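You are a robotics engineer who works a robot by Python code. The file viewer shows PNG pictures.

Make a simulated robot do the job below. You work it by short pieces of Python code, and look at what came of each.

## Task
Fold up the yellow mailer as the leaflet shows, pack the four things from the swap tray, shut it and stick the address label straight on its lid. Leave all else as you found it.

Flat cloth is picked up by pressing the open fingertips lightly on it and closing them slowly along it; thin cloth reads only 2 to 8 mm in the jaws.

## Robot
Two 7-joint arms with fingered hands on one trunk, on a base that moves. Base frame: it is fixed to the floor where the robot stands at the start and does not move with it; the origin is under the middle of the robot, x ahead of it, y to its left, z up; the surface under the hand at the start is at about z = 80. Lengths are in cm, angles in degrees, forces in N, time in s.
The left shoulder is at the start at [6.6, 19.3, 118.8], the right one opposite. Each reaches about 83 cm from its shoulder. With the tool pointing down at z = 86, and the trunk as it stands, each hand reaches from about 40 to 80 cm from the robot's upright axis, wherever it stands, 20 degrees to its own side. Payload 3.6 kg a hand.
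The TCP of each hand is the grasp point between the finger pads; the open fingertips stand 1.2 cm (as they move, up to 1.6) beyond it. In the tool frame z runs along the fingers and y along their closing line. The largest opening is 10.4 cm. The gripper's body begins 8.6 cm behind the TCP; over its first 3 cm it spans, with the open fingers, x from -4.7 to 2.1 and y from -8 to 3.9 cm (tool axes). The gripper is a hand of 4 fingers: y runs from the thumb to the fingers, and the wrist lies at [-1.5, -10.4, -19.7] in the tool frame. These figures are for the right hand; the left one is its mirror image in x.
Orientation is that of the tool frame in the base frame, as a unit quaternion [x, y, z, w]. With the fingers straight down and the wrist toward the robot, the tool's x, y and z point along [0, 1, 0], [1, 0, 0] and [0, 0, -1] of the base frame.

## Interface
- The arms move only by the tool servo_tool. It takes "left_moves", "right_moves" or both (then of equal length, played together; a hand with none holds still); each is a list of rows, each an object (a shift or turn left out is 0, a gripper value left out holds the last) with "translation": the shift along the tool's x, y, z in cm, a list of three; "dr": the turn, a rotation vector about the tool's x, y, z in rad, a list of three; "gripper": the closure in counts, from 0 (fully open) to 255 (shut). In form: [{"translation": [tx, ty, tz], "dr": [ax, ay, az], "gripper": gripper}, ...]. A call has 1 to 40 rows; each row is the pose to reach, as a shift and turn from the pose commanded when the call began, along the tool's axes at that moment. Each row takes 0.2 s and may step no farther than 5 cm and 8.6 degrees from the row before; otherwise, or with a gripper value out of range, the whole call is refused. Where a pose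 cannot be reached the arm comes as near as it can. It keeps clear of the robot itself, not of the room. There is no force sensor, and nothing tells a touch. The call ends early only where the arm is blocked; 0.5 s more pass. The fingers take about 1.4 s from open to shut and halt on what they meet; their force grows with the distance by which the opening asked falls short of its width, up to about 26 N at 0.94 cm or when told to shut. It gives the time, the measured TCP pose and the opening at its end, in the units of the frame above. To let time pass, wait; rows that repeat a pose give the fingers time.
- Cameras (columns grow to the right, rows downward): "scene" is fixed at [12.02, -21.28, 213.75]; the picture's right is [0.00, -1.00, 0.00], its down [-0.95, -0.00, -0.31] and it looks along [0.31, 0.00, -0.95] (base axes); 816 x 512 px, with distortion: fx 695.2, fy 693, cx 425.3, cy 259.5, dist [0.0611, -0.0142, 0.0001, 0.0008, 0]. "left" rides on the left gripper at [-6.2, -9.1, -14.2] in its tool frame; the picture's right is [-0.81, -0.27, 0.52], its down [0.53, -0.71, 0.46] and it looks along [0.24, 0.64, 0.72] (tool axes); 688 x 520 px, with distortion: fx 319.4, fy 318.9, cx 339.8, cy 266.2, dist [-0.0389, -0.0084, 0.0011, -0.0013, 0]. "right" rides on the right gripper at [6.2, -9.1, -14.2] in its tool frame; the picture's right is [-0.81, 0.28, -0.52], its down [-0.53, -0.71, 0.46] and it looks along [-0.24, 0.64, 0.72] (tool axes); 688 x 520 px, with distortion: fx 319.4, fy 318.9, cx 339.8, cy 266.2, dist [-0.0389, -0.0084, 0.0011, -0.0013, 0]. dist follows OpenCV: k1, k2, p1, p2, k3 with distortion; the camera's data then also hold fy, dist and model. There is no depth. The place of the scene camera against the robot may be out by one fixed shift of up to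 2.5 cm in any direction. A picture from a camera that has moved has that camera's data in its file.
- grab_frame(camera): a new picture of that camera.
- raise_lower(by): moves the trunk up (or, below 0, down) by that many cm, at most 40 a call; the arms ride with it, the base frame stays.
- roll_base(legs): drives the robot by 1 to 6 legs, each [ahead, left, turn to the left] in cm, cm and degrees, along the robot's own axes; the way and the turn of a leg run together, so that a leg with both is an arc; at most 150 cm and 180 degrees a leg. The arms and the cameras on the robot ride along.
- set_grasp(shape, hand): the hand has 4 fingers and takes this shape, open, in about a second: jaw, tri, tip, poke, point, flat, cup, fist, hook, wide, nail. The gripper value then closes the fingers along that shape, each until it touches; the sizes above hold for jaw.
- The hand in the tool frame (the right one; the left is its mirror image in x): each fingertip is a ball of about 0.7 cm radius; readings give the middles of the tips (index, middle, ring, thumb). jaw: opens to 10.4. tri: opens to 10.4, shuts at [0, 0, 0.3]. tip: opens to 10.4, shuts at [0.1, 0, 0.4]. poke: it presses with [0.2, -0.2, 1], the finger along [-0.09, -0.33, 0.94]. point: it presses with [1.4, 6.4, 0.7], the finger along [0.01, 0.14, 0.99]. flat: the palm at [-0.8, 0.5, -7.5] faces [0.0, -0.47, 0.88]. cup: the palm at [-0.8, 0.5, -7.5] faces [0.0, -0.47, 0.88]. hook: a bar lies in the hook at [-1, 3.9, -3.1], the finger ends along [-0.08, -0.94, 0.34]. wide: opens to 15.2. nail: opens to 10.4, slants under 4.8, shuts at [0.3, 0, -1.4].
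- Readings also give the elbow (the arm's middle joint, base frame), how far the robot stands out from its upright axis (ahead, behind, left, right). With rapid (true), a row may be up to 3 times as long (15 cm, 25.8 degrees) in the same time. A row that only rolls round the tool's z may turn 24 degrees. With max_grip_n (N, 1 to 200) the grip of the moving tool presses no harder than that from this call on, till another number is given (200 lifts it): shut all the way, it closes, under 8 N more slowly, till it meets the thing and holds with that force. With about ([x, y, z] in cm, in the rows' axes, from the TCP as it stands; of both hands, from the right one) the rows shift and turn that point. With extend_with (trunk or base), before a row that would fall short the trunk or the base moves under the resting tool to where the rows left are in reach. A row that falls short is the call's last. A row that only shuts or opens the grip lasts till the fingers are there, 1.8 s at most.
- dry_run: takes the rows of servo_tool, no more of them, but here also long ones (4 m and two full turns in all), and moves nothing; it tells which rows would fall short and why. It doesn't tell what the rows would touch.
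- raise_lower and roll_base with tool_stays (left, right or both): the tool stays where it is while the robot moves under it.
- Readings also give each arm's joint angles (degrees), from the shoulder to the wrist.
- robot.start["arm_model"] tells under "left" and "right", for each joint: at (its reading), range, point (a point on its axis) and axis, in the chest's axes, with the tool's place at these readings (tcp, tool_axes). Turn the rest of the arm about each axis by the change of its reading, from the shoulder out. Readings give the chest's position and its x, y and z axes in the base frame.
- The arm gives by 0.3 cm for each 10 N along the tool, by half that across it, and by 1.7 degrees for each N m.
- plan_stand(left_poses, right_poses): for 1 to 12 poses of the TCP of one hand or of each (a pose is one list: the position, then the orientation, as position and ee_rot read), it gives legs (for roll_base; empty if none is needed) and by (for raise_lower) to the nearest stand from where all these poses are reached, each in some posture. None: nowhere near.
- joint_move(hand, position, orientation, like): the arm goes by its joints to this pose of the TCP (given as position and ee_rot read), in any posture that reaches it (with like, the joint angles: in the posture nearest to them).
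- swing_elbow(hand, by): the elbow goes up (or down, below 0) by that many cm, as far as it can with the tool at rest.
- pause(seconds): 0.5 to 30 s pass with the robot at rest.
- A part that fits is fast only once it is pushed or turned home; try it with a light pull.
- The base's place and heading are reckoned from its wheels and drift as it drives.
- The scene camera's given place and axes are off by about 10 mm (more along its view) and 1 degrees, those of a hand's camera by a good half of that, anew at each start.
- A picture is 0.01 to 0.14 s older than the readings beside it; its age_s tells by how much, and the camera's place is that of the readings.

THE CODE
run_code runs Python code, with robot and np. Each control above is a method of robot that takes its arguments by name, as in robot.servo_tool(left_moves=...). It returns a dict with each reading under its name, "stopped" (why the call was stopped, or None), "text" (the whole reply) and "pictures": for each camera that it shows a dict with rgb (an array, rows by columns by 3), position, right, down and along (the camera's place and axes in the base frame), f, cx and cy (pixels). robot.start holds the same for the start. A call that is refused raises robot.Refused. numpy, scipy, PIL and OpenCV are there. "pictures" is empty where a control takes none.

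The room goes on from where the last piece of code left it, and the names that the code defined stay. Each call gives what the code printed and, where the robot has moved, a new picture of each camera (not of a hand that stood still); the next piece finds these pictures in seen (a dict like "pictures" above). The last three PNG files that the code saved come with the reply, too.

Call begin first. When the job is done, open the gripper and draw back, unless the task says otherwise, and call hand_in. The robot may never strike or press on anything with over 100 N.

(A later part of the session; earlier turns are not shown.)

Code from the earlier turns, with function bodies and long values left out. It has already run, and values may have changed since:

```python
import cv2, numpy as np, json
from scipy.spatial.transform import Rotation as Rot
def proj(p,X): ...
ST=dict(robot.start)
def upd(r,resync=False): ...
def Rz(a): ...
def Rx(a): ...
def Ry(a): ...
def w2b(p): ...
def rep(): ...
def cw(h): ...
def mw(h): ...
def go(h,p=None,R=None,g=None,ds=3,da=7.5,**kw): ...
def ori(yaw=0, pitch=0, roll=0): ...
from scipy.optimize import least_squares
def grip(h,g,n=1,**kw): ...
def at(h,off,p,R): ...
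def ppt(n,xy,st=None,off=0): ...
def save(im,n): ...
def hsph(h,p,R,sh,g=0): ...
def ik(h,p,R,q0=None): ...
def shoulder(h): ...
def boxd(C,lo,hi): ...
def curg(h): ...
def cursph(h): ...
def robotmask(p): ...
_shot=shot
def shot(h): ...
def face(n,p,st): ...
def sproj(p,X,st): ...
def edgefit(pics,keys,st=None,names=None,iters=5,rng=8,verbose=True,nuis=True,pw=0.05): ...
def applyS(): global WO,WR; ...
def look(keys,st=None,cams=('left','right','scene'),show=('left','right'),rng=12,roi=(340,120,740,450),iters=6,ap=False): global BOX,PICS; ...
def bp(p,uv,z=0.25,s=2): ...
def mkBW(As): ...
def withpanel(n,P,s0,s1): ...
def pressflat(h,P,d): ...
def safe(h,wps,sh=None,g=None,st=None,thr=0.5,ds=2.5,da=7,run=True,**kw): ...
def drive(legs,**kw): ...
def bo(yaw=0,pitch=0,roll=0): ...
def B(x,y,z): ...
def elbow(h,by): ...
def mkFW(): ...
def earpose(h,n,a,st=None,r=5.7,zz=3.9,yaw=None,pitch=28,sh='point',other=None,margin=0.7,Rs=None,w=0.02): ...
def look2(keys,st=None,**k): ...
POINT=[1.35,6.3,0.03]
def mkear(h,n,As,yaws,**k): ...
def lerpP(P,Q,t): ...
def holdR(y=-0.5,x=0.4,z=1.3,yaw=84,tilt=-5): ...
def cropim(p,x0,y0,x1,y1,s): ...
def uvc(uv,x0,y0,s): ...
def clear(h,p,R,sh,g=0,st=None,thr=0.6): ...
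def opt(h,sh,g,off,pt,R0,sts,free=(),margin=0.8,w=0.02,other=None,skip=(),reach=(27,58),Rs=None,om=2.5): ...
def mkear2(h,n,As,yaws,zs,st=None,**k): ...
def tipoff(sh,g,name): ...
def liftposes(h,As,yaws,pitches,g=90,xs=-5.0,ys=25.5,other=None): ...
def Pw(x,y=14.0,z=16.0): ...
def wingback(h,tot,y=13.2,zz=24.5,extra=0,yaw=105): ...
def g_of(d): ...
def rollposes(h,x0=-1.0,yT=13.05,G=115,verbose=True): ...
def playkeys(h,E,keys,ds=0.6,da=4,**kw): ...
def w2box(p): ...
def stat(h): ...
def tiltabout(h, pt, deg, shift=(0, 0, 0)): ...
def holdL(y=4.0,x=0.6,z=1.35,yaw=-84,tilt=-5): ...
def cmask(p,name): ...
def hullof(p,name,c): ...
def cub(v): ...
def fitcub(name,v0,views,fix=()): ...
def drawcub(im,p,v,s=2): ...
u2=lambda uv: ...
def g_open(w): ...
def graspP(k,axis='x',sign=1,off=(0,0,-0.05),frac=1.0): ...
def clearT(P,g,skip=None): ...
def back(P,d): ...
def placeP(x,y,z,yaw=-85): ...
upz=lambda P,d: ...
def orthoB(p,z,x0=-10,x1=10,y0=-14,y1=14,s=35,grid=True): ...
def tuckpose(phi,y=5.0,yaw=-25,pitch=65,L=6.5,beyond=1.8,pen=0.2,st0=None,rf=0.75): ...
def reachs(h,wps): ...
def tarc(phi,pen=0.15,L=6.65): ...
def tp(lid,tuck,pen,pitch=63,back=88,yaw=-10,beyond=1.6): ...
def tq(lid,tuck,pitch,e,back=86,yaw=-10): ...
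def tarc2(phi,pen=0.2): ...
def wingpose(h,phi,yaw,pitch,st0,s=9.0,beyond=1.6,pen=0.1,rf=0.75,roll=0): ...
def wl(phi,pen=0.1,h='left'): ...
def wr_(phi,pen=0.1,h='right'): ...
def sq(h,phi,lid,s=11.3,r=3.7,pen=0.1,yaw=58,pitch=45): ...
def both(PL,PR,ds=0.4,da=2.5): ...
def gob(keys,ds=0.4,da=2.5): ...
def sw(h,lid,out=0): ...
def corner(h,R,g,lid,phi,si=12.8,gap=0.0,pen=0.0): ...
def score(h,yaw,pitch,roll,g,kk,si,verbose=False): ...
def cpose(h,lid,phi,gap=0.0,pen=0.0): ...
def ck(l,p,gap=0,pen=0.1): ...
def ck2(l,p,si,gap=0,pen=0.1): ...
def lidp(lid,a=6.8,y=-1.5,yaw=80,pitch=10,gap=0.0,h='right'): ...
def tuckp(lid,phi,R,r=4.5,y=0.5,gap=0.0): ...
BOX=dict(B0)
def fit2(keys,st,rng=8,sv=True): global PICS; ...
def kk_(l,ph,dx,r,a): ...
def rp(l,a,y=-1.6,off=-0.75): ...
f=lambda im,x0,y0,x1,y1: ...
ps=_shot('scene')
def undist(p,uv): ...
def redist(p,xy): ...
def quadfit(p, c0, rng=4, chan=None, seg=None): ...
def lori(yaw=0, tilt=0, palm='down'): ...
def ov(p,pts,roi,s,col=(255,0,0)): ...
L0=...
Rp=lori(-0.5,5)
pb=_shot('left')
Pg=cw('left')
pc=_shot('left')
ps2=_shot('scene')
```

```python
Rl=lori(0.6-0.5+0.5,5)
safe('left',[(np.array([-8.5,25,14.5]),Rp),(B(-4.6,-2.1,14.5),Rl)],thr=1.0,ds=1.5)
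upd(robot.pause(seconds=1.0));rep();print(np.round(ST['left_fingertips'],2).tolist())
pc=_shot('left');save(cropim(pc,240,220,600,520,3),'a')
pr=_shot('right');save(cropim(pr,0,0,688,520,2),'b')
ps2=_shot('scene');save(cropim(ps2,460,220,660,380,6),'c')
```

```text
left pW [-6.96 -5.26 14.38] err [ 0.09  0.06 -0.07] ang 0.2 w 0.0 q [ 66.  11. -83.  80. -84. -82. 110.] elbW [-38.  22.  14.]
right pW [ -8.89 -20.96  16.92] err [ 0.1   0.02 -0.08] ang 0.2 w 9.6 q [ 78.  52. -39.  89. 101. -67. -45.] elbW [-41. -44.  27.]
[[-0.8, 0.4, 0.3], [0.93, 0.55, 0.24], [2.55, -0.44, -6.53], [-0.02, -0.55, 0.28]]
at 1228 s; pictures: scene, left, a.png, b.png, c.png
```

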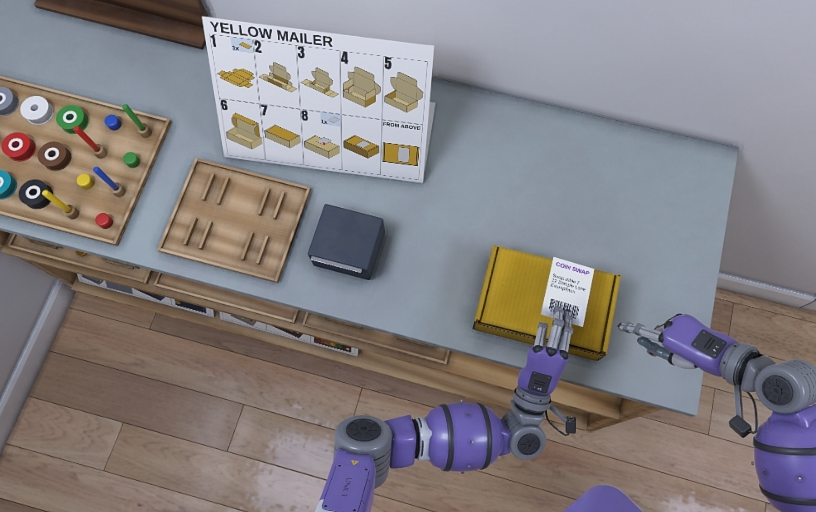

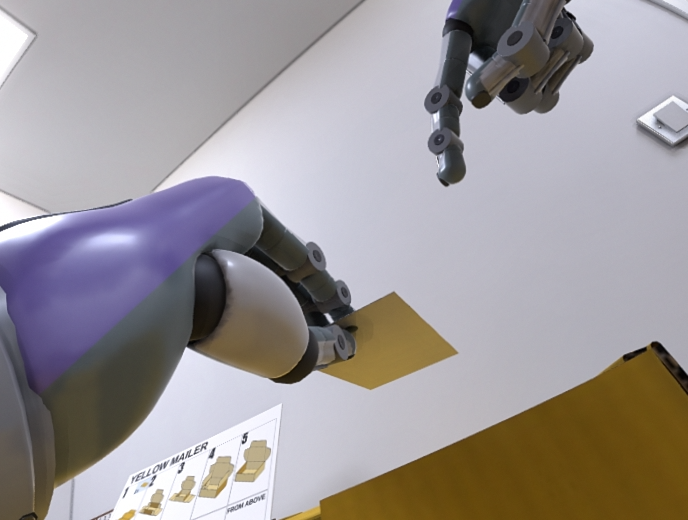

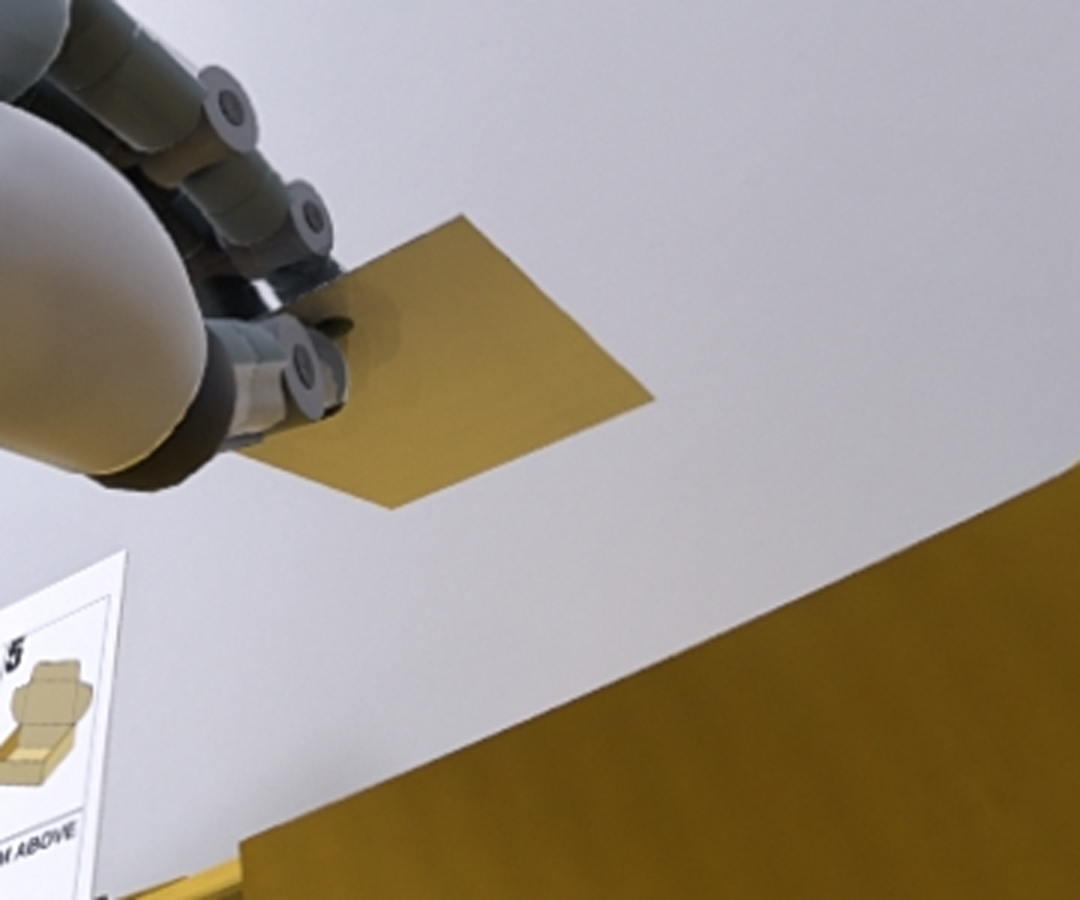

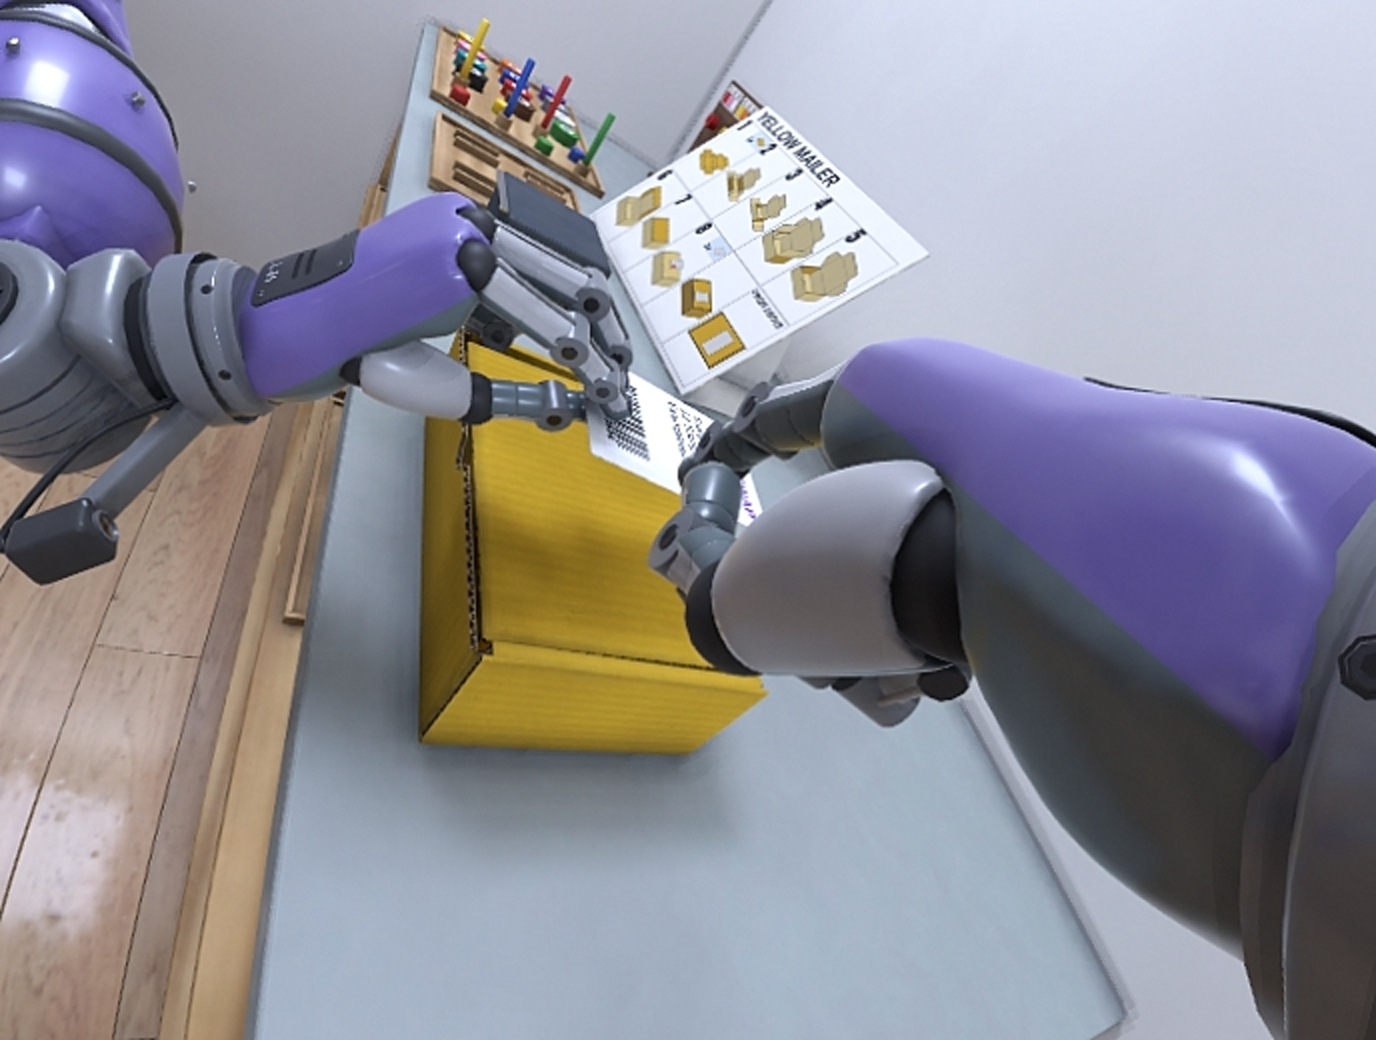

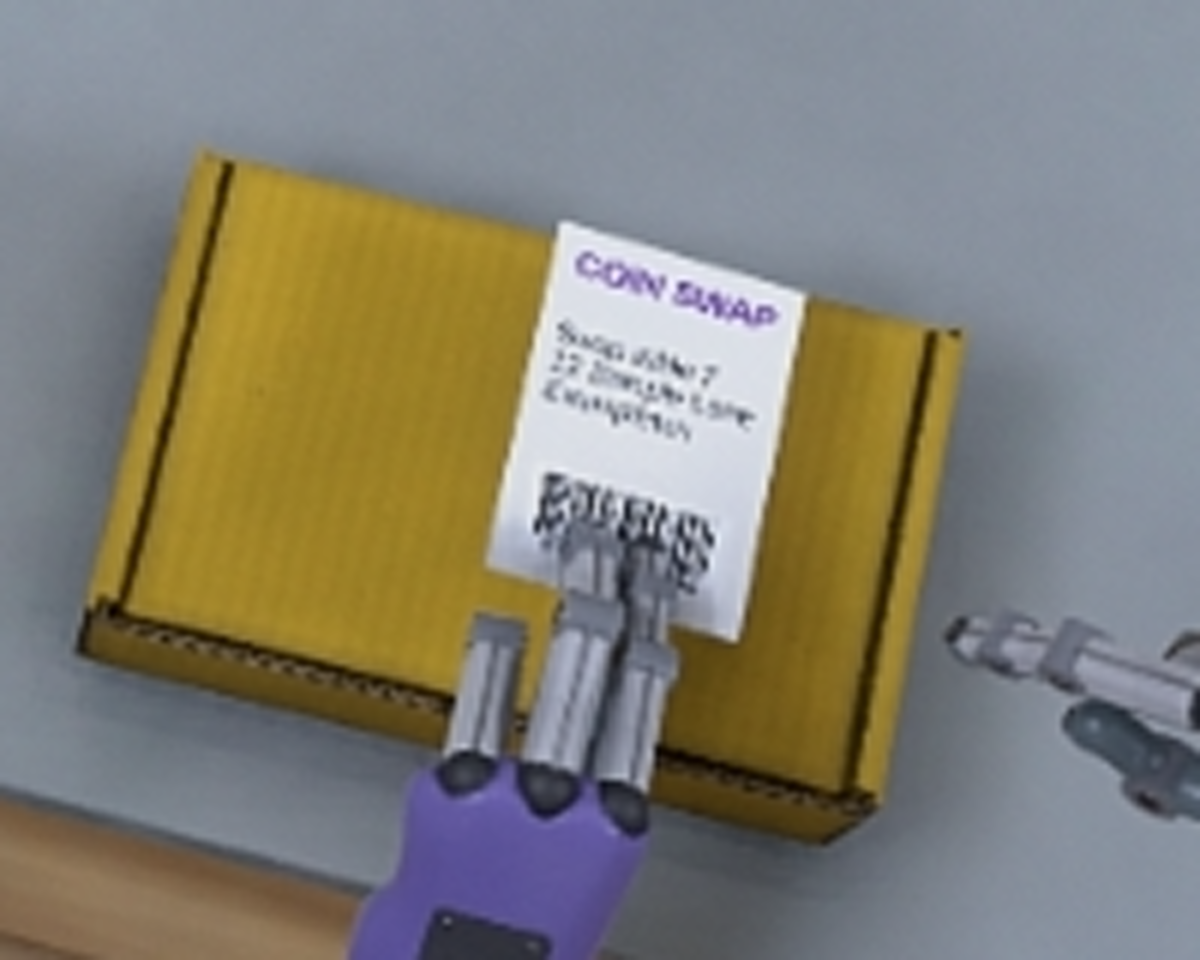

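```python
LC=np.array([[5.6,3.75,0],[5.6,-3.75,0],[-5.6,-3.75,0],[-5.6,3.75,0]])  # FL,FR,NR,NL
def inv(p):
    q=dict(p);q['rgb']=255-p['rgb'];return q
# left camera: underside darker than the wall in blue
tt=lambda a,b:np.linspace(a,b,30)
cl,inf=quadfit(inv(pc),[(370.3,389.3),(457.7,352.8),(394,291),(275,345)],rng=3,chan='b',seg=[tt(.05,.95),tt(.05,.95),tt(.03,.28),tt(.55,.95)]);print(cl.round(1),inf)
cs,inf=quadfit(ps2,[(553.2,256.3),(594.2,268.8),(582.5,326.5),(540.5,314.3)],rng=2.5,chan='b',seg=[None,None,np.r_[tt(.04,.22),tt(.8,.95)],None]);print(cs.round(1),inf)
def labfit(obs,x0,nuis=None,w=None):
    # obs: list of (pic,{corner index:px},weight); x0: pos+rotvec in W
    def f(x):
        X=LC@Rot.from_rotvec(x[3:6]).as_matrix().T+x[:3];r=[]
        for p,d,wt in obs:
            Y=X+([x[6],x[7],0] if p['cam']=='scene' else 0)
            uv=proj(p,w2b(Y));r+=[(uv[i]-u)*wt for i,u in d.items()]
        return np.concatenate(r+[x[6:]*0.8])
    s=least_squares(f,np.r_[x0,0,0]);R=Rot.from_rotvec(s.x[3:6]).as_matrix()
    print('res',s.fun.round(1),'nuis',s.x[6:].round(2));return s.x[:3],R
pl,Rlab=labfit([(pc,dict(enumerate(cl[:3])),1),(ps2,dict(enumerate(cs)),2),(pr,{2:(296.5,226.3)},.3)],np.r_[-2.3,-5.3,14.3,0,0,0])
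Xl=LC@Rlab.T+pl;print(np.array([w2box(x) for x in Xl]).round(2));print('yaw,pitch,roll vs box',Rot.from_matrix(Rz(-BOX['yaw'])@Rlab).as_euler('ZYX',degrees=True).round(2))
p_,R_=mw('left');print('in tool',((Xl-p_)@R_).round(2))
save(ov(pr,Xl,(200,120,450,380),5),'a');save(ov(pc,Xl,(260,250,500,420),5),'b')
```

```text
[[370.3 389.5]
 [458.6 352.6]
 [393.5 291. ]
 [270.2 352.7]] [(30, 0.08), (30, 0.15), (30, 0.08), (30, 0.07)]
[[553.1 256.3]
 [593.9 268.5]
 [582.5 326.7]
 [540.1 313.9]] [(40, 0.11), (40, 0.11), (60, 0.06), (40, 0.11)]
res [-0.4  0.3 -0.3 -0.6  0.5  0.1  0.7  1.  -0.6  0.8 -0.8 -0.9  0.7 -0.7  0.1 -0.4  0.2 -0.2] nuis [ 0.19 -0.29]
[[ 5.81  1.26 13.69]
 [ 5.6  -6.21 13.05]
 [-5.54 -5.98 14.16]
 [-5.33  1.49 14.8 ]]
yaw,pitch,roll vs box [-1.16  5.67  4.9 ]
in tool [[ 3.25  0.24 10.29]
 [-4.21 -0.44 10.12]
 [-3.97 -0.33 -1.07]
 [ 3.5   0.35 -0.9 ]]
at 1228 s; pictures: a.png, b.png
```

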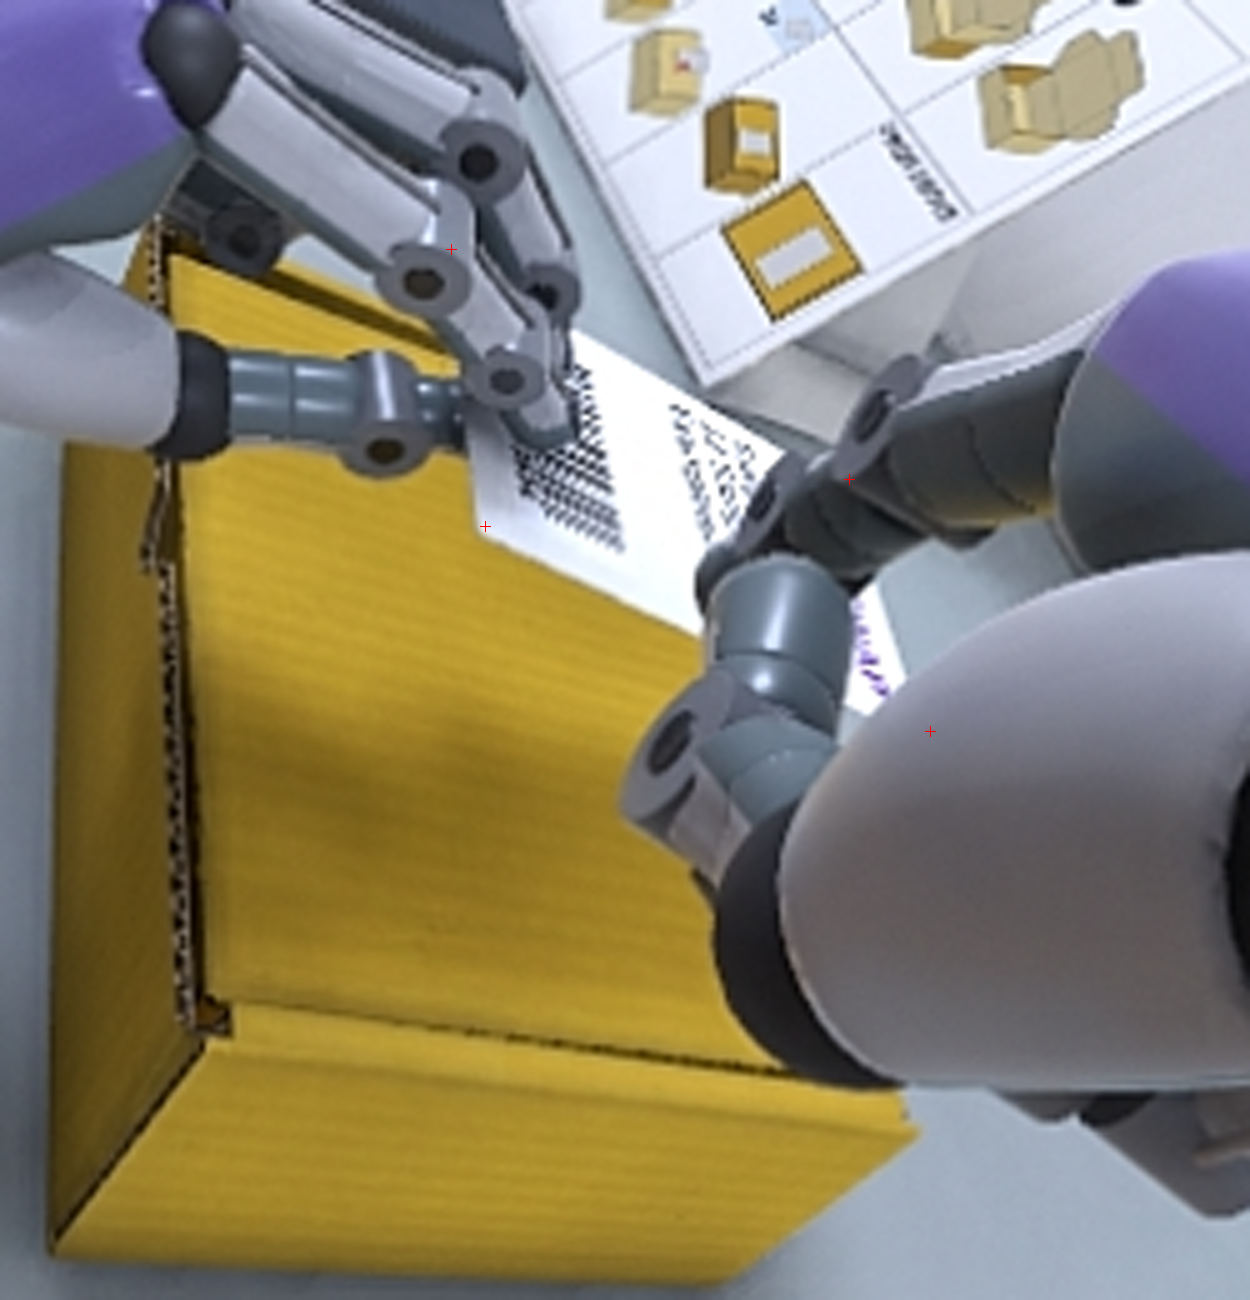

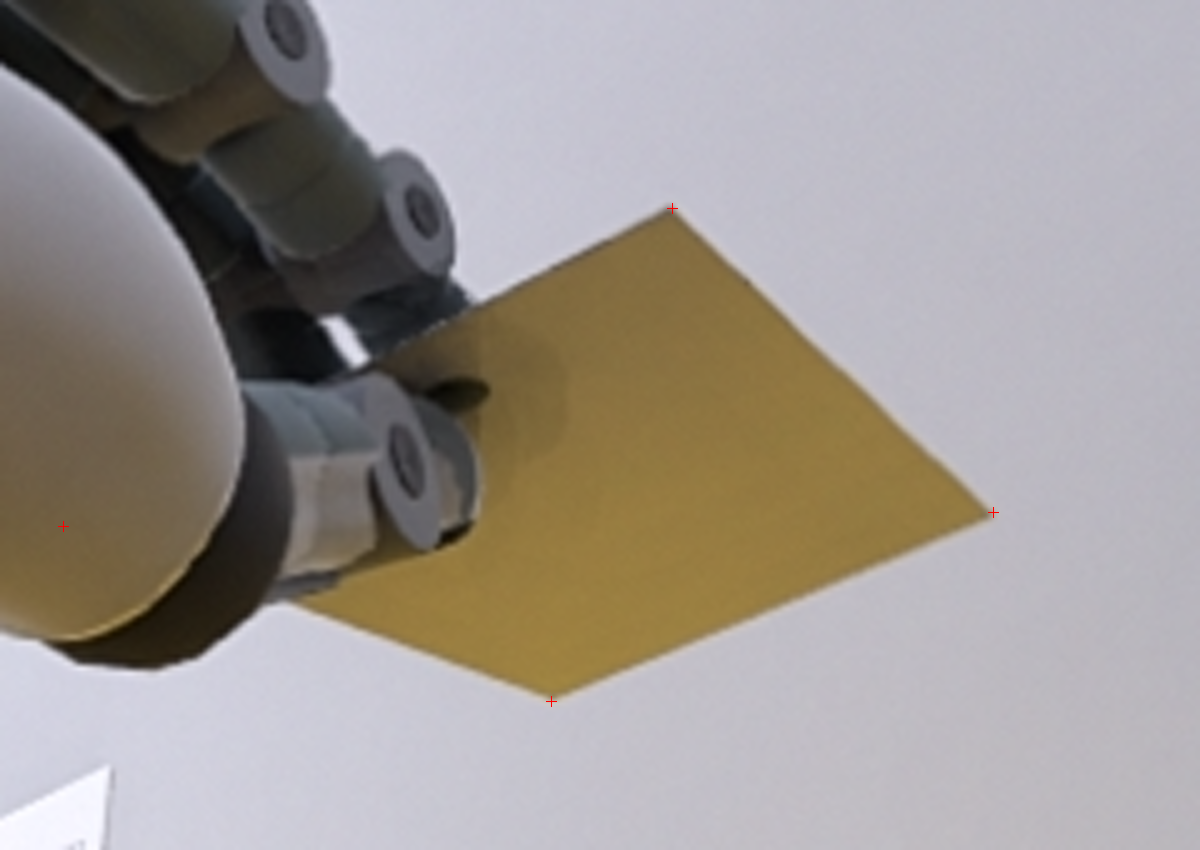

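```python
p_,R_=mw('left');LT=((pl-p_)@R_,R_.T@Rlab)   # label in tool
def labpose(xf=5.75,y=-2.1,zf=7.45,pitch=15,yaw=0,roll=0):
    Rw=Rz(BOX['yaw']+yaw)@Ry(pitch)@Rx(roll);c=B(xf,y,zf)-Rw@[5.6,0,0]
    R=Rw@LT[1].T;return c-R@LT[0],R
for pt in (12,14,16,18):
    P=labpose(pitch=pt);print(pt,w2box(P[0]).round(2),clear('left',*P,'jaw',255,thr=2.0),clear('left',*P,'jaw',228,thr=1.0))
print('lid z',[round(float(ppt('lid',(14.9+a,-2),BOX,-0.12)[2]),2) if np.ndim(ppt('lid',(14.9+a,-2),BOX,-0.12))==1 else ppt('lid',(14.9+a,-2),BOX,-0.12).round(2) for a in (0,2,7.5,13,15)])
safe('right',[(np.array([-2,-22,18.]),ori(80,12))],thr=1.0)
safe('left',[labpose(zf=10.5,pitch=15)],thr=0.8,ds=0.8,da=3)
upd(robot.pause(seconds=1.0));rep()
pc=_shot('left');pr=_shot('right');ps2=_shot('scene')
p_,R_=mw('left');Xl=(LC@LT[1].T+LT[0])@R_.T+p_;print(np.array([w2box(x) for x in Xl]).round(2))
save(ov(pr,Xl,(150,100,450,400),4),'a');save(orthoB(ps,7.3,-10,10,-14,14,40),'b');save(ov(ps2,Xl,(460,220,660,380),6),'c')
```

```text
12 [-4.25 -1.85  9.55] ['front:thb -0.3', 'lid:thb 0.3', 'tuck:thb 0.3'] ['front:thb -0.5', 'lid:thb -0.1', 'tuck:thb -0.1']
14 [-4.17 -1.85  9.9 ] ['front:thb 0.1', 'lid:thb 0.8', 'tuck:thb 0.8'] ['front:thb -0.2', 'lid:thb 0.3', 'tuck:thb 0.4']
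16 [-4.08 -1.85 10.24] ['front:thb 0.6', 'lid:thb 1.2', 'tuck:thb 1.2'] ['front:thb 0.3', 'lid:thb 0.8', 'tuck:thb 0.8']
18 [-3.97 -1.85 10.58] ['front:thb 1.1', 'lid:thb 1.7', 'tuck:thb 1.7'] ['front:thb 0.7']
lid z [7.52, 7.46, 7.28, 7.11, 7.05]
left pW [-6.73 -5.08 13.13] err [-0.05  0.02  0.01] ang 0.3 w 0.0 q [ 65.  11. -80.  84. -75. -81. 106.] elbW [-38.  21.  14.]
right pW [ -1.93 -21.89  17.88] err [ 0.08  0.09 -0.12] ang 0.3 w 9.6 q [ 98.  32. -44.  46. 100. -88. -73.] elbW [-31. -35.  31.]
[[ 5.66  1.69 10.57]
 [ 5.67 -5.81 10.52]
 [-5.16 -5.84 13.38]
 [-5.17  1.66 13.43]]
at 1232 s; pictures: scene, right, left, a.png, b.png, c.png
```

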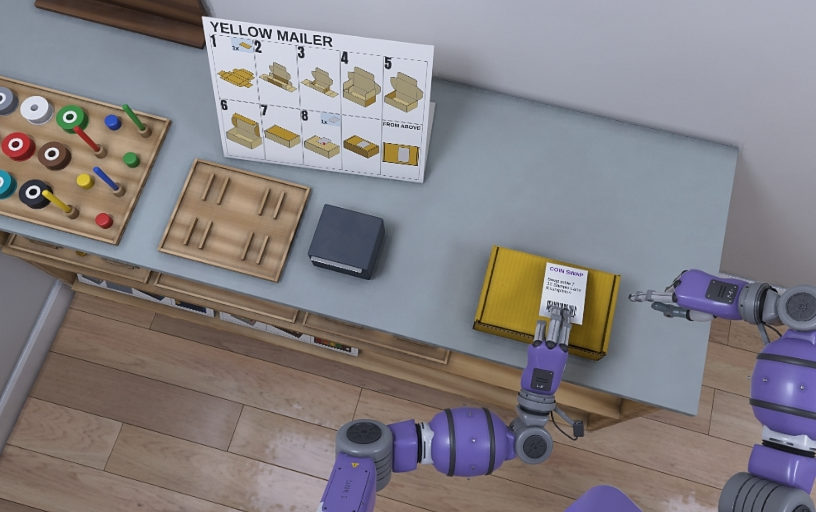

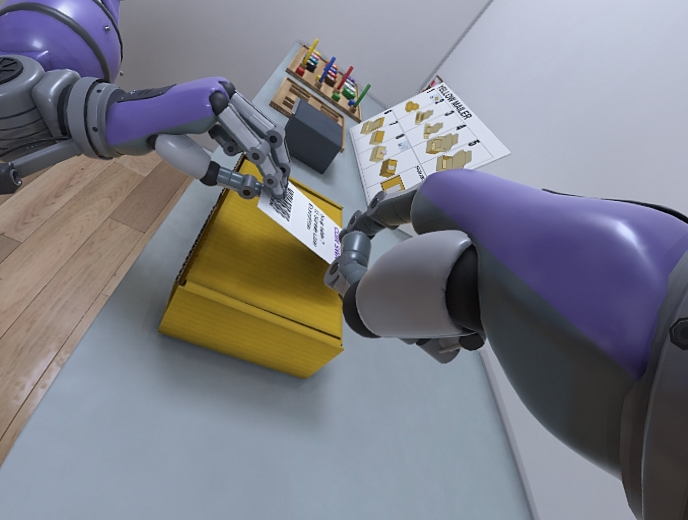

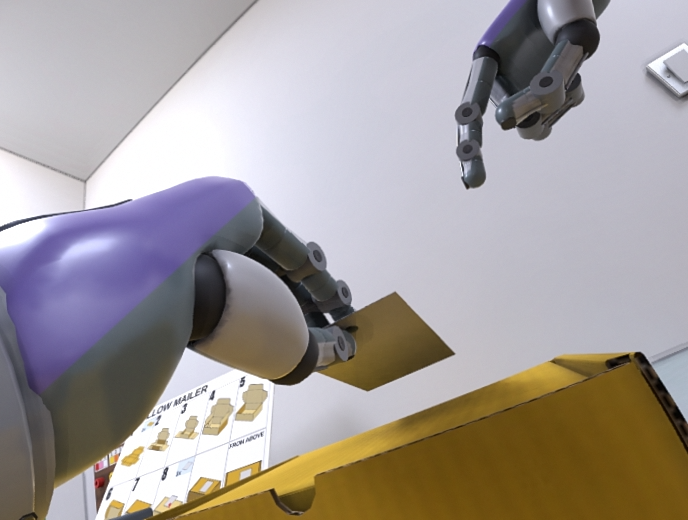

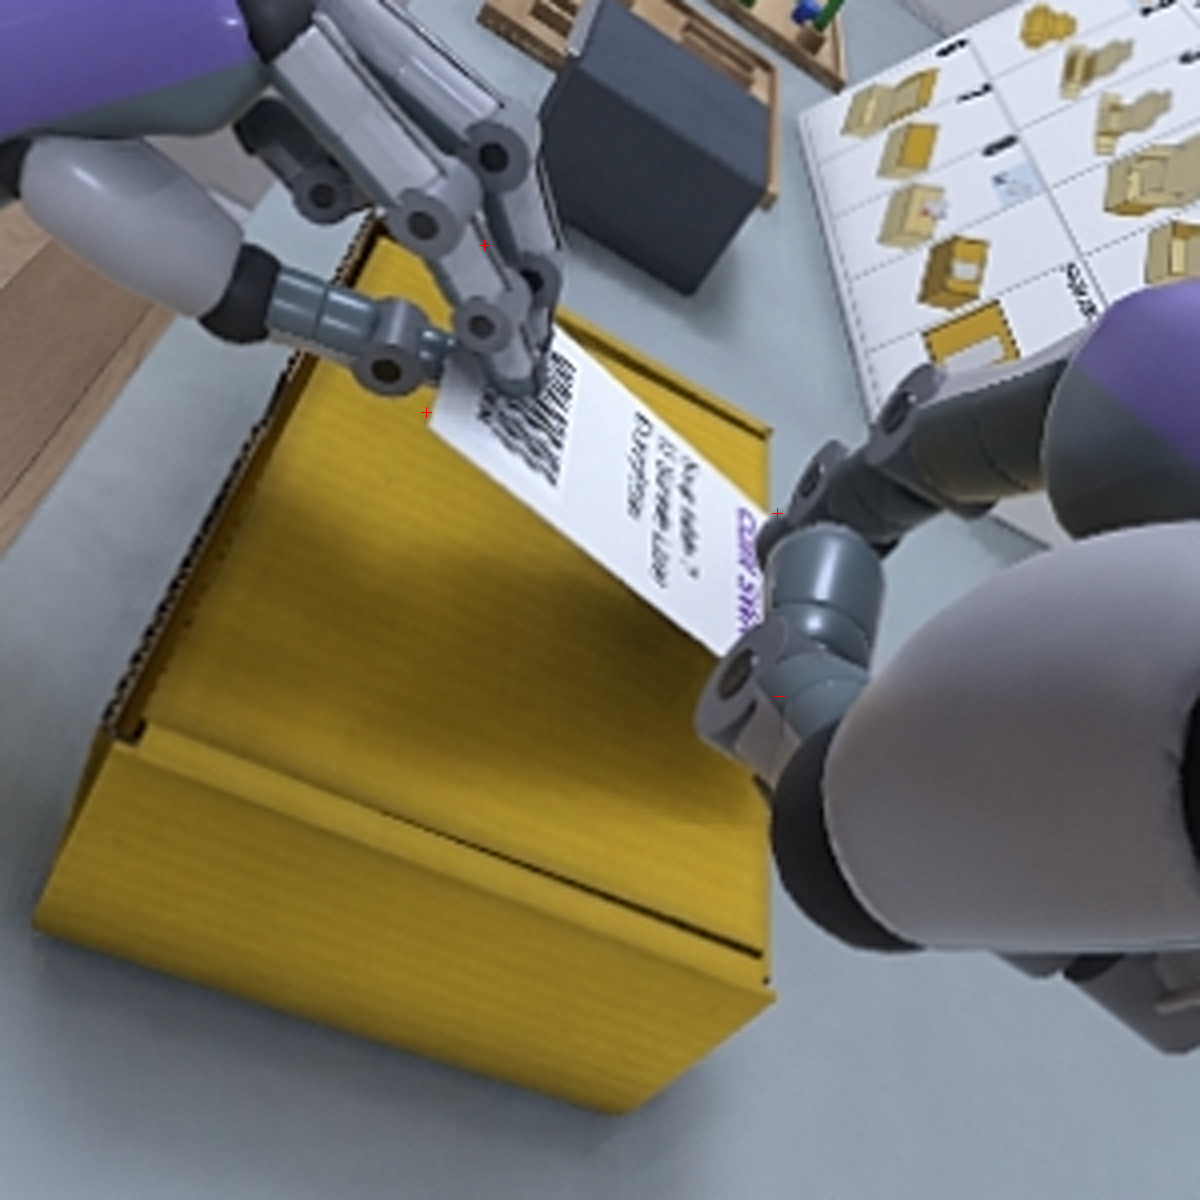

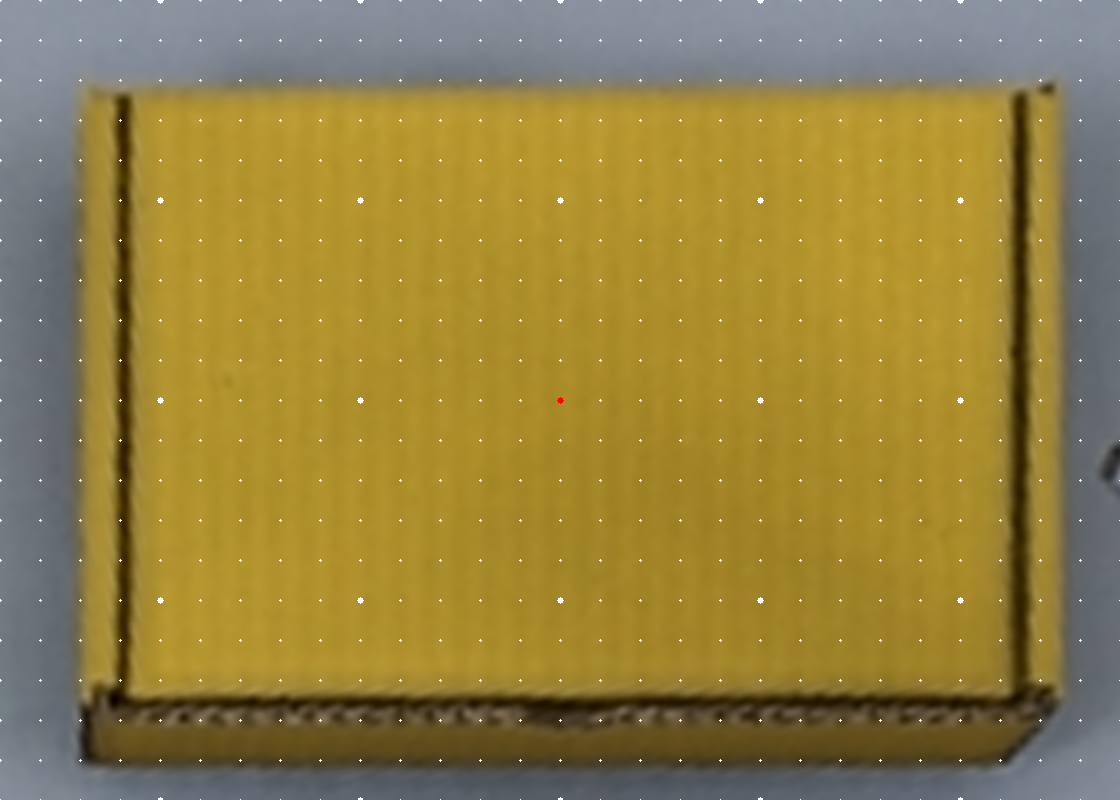

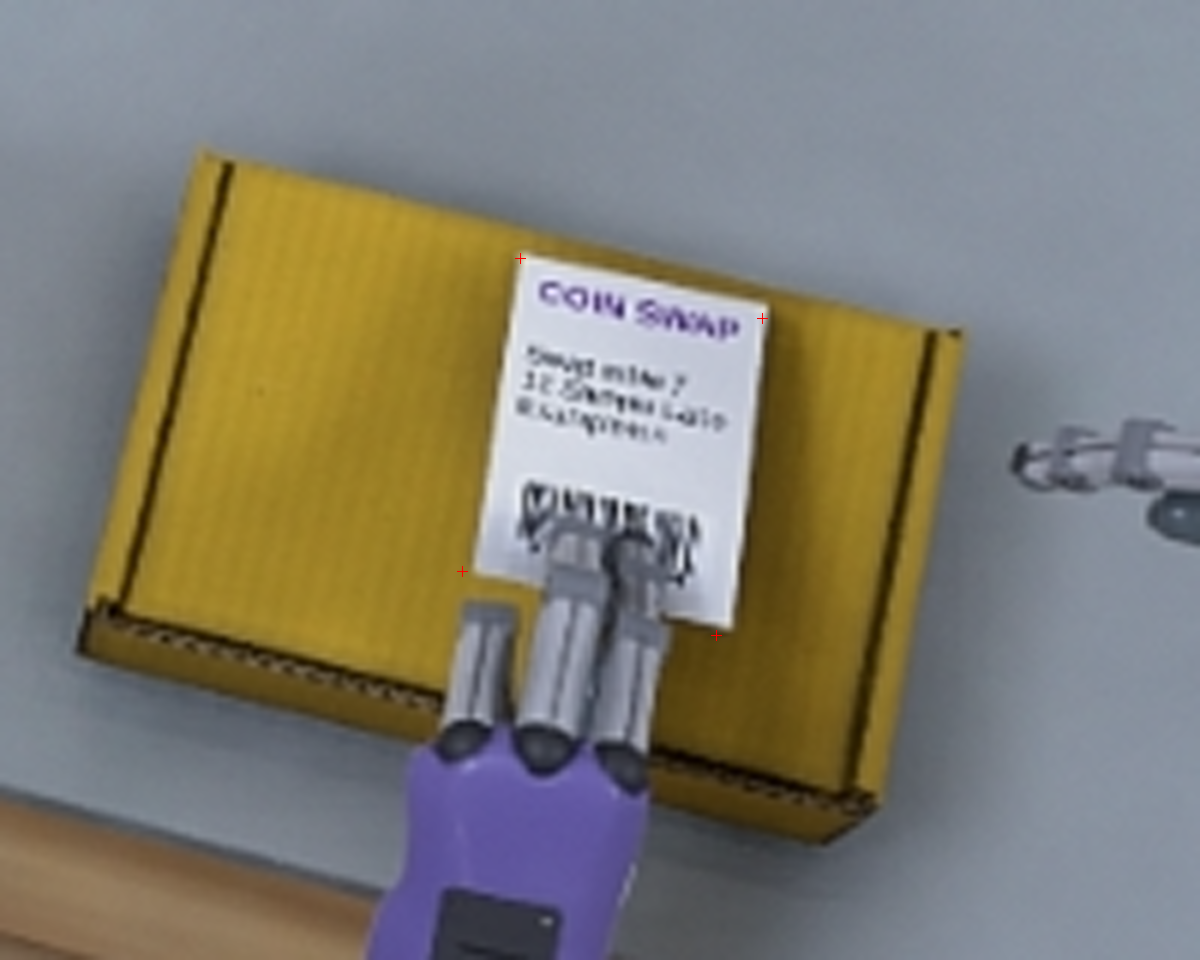

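```python
def labmeas(show=True,extra=None):
    global LT,pc,ps2,pr
    pc=_shot('left');ps2=_shot('scene');p_,R_=mw('left')
    X=(LC@LT[1].T+LT[0])@R_.T+p_
    c0=proj(pc,w2b(X));cl,i1=quadfit(inv(pc),c0,rng=6,chan='b',seg=[tt(.1,.9),tt(.05,.9),tt(.04,.26),tt(.6,.92)])
    cs,i2=quadfit(ps2,proj(ps2,w2b(X+[0.15,-0.3,0])),rng=3,chan='b',seg=[None,None,np.r_[tt(.06,.2),tt(.84,.94)],None])
    print(cl.round(1).tolist(),i1);print(cs.round(1).tolist(),i2)
    pl,Rlab=labfit([(pc,dict(enumerate(cl[:3])),1),(ps2,dict(enumerate(cs)),2)]+(extra or []),np.r_[X.mean(0),Rot.from_matrix(R_@LT[1]).as_rotvec()])
    X=LC@Rlab.T+pl;print(np.array([w2box(x) for x in X]).round(2).tolist());print('yaw,pitch,roll vs box',Rot.from_matrix(Rz(-BOX['yaw'])@Rlab).as_euler('ZYX',degrees=True).round(2))
    LT=((pl-p_)@R_,R_.T@Rlab);print('tool',((X-p_)@R_).round(2).tolist());return X
X=labmeas();print(np.round(ST['left_fingertips'],2).tolist())
upd(robot.pause(seconds=3));X=labmeas();print(np.round(ST['left_fingertips'],2).tolist())
save(ov(pc,X,(260,250,500,420),5),'b')
```

```text
[[367.5, 391.1], [455.2, 353.7], [394.8, 291.0], [270.0, 353.7]] [(30, 0.07), (30, 0.12), (30, 0.11), (30, 0.07)]
[[546.2, 261.7], [587.4, 270.4], [581.7, 324.4], [538.3, 314.9]] [(40, 0.08), (40, 0.12), (60, 0.09), (40, 0.1)]
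res [-0.5  0.2 -0.2 -0.7  0.4  0.2  0.8  0.9 -0.4  0.7 -1.  -0.9  0.7 -0.6  0.1 -0.2] nuis [ 0.08 -0.26]
[[5.78, 1.88, 10.36], [6.01, -5.61, 10.38], [-4.83, -5.93, 13.21], [-5.05, 1.57, 13.18]]
yaw,pitch,roll vs box [ 1.68 14.63 -0.21]
tool [[3.46, 0.08, 10.46], [-4.02, -0.47, 10.49], [-4.06, -0.42, -0.71], [3.42, 0.13, -0.74]]
[[-0.88, 0.48, 0.24], [0.81, 0.53, 0.27], [2.55, -0.44, -6.53], [-0.06, -0.72, 0.32]]
[[368.8, 391.5], [458.7, 358.1], [395.1, 294.1], [269.8, 350.7]] [(30, 0.09), (30, 0.07), (30, 0.14), (30, 0.08)]
[[546.7, 261.7], [587.4, 271.7], [581.2, 325.0], [538.5, 314.1]] [(40, 0.08), (40, 0.12), (60, 0.07), (40, 0.11)]
res [-0.6  0.3 -0.2 -0.7  0.4  0.2  0.9  0.8 -0.5  0.8 -1.  -0.9  0.6 -0.5  0.1 -0.2] nuis [ 0.16 -0.25]
[[5.75, 1.77, 10.28], [5.81, -5.72, 10.0], [-4.98, -5.92, 13.02], [-5.03, 1.58, 13.31]]
yaw,pitch,roll vs box [ 1.05 15.68  2.24]
tool [[3.36, -0.01, 10.45], [-4.09, -0.9, 10.39], [-4.03, -0.63, -0.81], [3.42, 0.26, -0.75]]
[[-0.77, 0.27, 0.33], [0.73, 0.58, 0.26], [2.55, -0.44, -6.53], [-0.06, -0.72, 0.32]]
at 1235 s; pictures: scene, b.png
```

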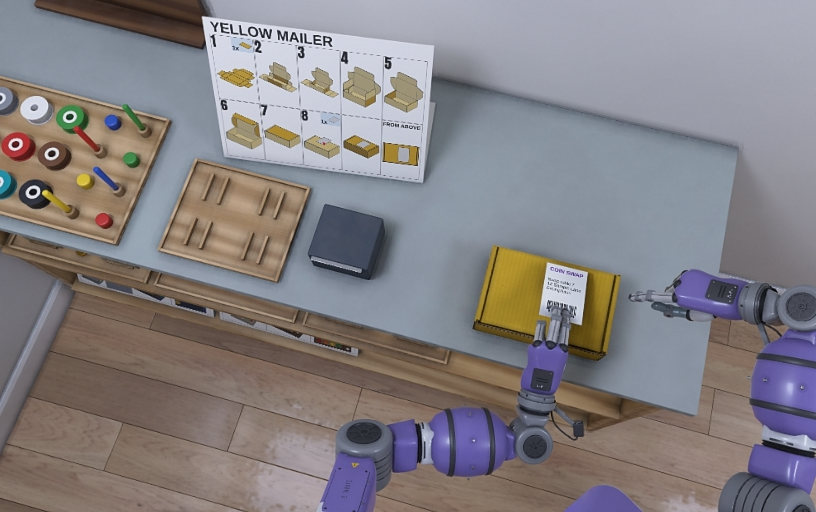

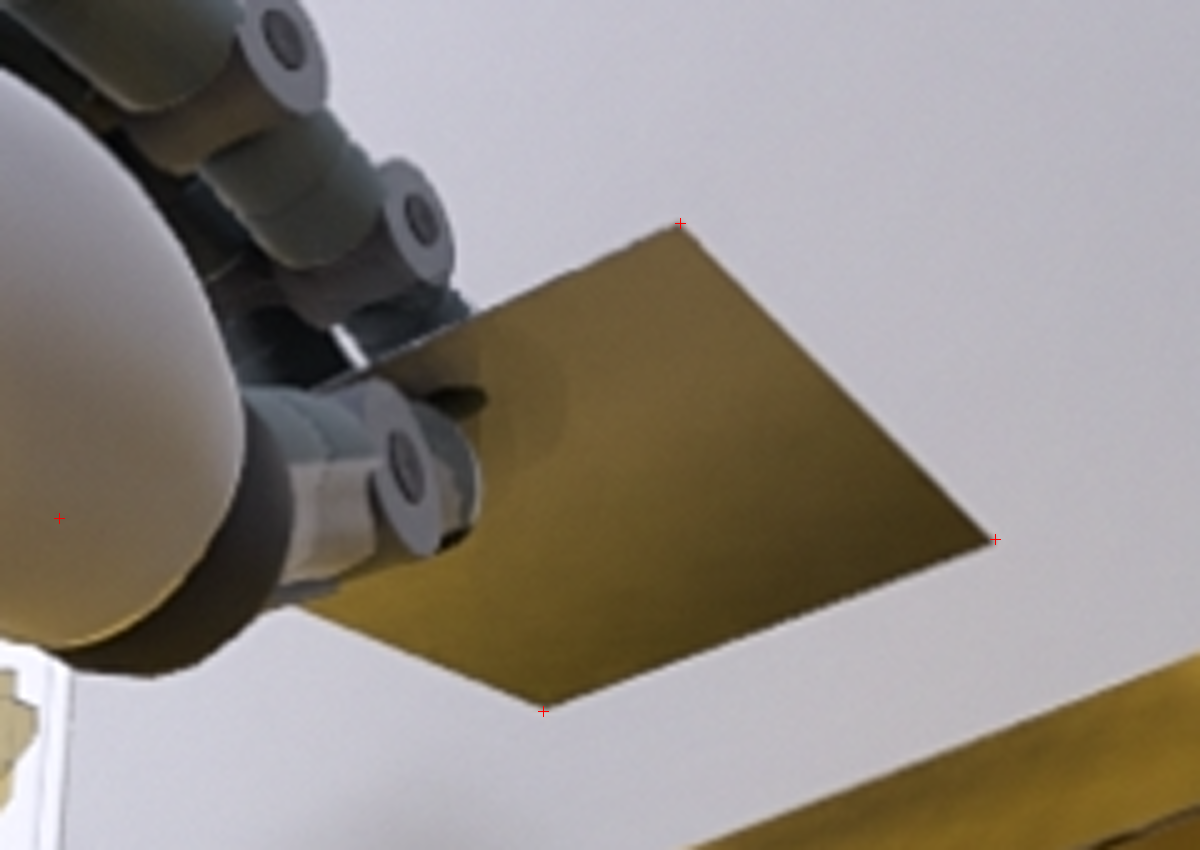

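```python
def pinp(x=4.5,y=-2.1,z=8.4,yaw=70,pitch=5,roll=0): return at('right',POINT,B(x,y,z),bo(yaw,pitch,roll))
PLf=labpose(pitch=16,zf=7.45);Rw=PLf[1]@LT[1];cW=PLf[0]+PLf[1]@LT[0]
n2,C2,r2=hsph('left',*PLf,'jaw',255)
for yaw,pt in ((80,10),(70,10),(70,0),(60,5),(60,-5),(50,0),(70,-10)):
    P=pinp(yaw=yaw,pitch=pt);n,C,r=hsph('right',*P,'point')
    loc=(C-cW)@Rw;d=boxd(loc,np.array([-5.6,-3.75,0]),np.array([5.6,3.75,0]))-r;k=[i for i in np.argsort(d) if not n[i].startswith('idx')][0]
    dh=(np.linalg.norm(C[:,None]-C2[None],axis=2)-r[:,None]-r2[None]).min()
    wr=P[0]+P[1]@[-1.5,-10.4,-19.7]
    print(yaw,pt,'label',n[k],d[k].round(1),'hands',dh.round(1),'reach',np.linalg.norm(wr-shoulder('right')).round(0),ik('right',*P),clear('right',*P,'point',thr=1.2))
```

```text
80 10 label thb 1.5 hands 6.5 reach 61.0 (array([101.,   9., -48.,  11.,  96., -77., -90.]), 0.79, array([-28., -23.,  31.])) ['lid:idxT 0.3']
70 10 label thb 1.2 hands 5.9 reach 58.0 (array([ 91.,  21., -48.,  43.,  92., -68., -66.]), 0.0, array([-31., -29.,  26.])) ['lid:idxT 0.3']
70 0 label thb 1.9 hands 5.8 reach 58.0 (array([ 96.,  18., -54.,  42.,  86., -72., -59.]), 0.0, array([-29., -28.,  28.])) ['lid:idxT 0.3']
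60 5 label thb 1.2 hands 5.2 reach 55.0 (array([ 88.,  25., -50.,  60.,  81., -64., -43.]), 0.0, array([-32., -32.,  25.])) ['lid:idxT 0.3']
60 -5 label thb 2.0 hands 5.3 reach 56.0 (array([ 94.,  21., -55.,  55.,  77., -71., -38.]), 0.0, array([-30., -29.,  28.])) ['lid:idxT 0.3']
50 0 label thb 1.3 hands 4.5 reach 53.0 (array([ 86.,  26., -50.,  69.,  68., -66., -23.]), 0.0, array([-32., -32.,  24.])) ['lid:idxT 0.3']
70 -10 label thb 2.6 hands 5.9 reach 59.0 (array([102.,  13., -59.,  35.,  81., -77., -55.]), 0.0, array([-28., -25.,  31.])) ['lid:idxT 0.3']
at 1235 s; pictures: none, as the robot has not moved
```

```python
safe('right',[pinp(x=4.5,y=-10.5,z=12.0,yaw=62,pitch=0)],thr=1.0,ds=3)
safe('left',[labpose(zf=8.1,pitch=16)],thr=0.5,ds=0.6,da=2)
upd(robot.pause(seconds=0.5));rep();X=labmeas();pr=_shot('right')
save(ov(pr,X,(150,130,450,400),4),'a');save(orthoB(ps2,8.0,-10,10,-14,14,40),'b');save(cropim(pc,240,240,560,480,4),'c')
```

```text
left pW [-6.77 -4.89 11.19] err [-0.02  0.08  0.03] ang 0.2 w 0.0 q [ 64.  10. -80.  82. -76. -81. 110.] elbW [-39.  21.  13.]
right pW [  0.45 -19.82  11.98] err [ 0.04  0.01 -0.03] ang 0.3 w 9.6 q [ 96.  31. -53.  54.  88. -73. -51.] elbW [-32. -34.  29.]
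[[368.3, 392.2], [457.9, 358.2], [395.5, 293.3], [270.4, 351.4]] [(30, 0.07), (30, 0.12), (30, 0.11), (30, 0.07)]
[[544.2, 265.6], [584.7, 275.0], [577.7, 327.1], [535.2, 317.1]] [(40, 0.08), (40, 0.11), (60, 0.11), (40, 0.1)]
res [-0.5  0.4 -0.3 -0.8  0.5  0.2  0.9  0.7 -0.6  0.7 -0.9 -0.5  0.7 -0.8  0.1 -0.1] nuis [ 0.15 -0.13]
[[5.58, 1.76, 8.3], [5.63, -5.74, 8.35], [-5.13, -5.78, 11.47], [-5.18, 1.71, 11.42]]
yaw,pitch,roll vs box [ 0.26 16.18 -0.37]
tool [[3.33, 0.12, 10.27], [-4.12, -0.73, 10.24], [-4.11, -0.45, -0.95], [3.34, 0.4, -0.92]]
at 1238 s; pictures: scene, right, left, a.png, b.png, c.png
```

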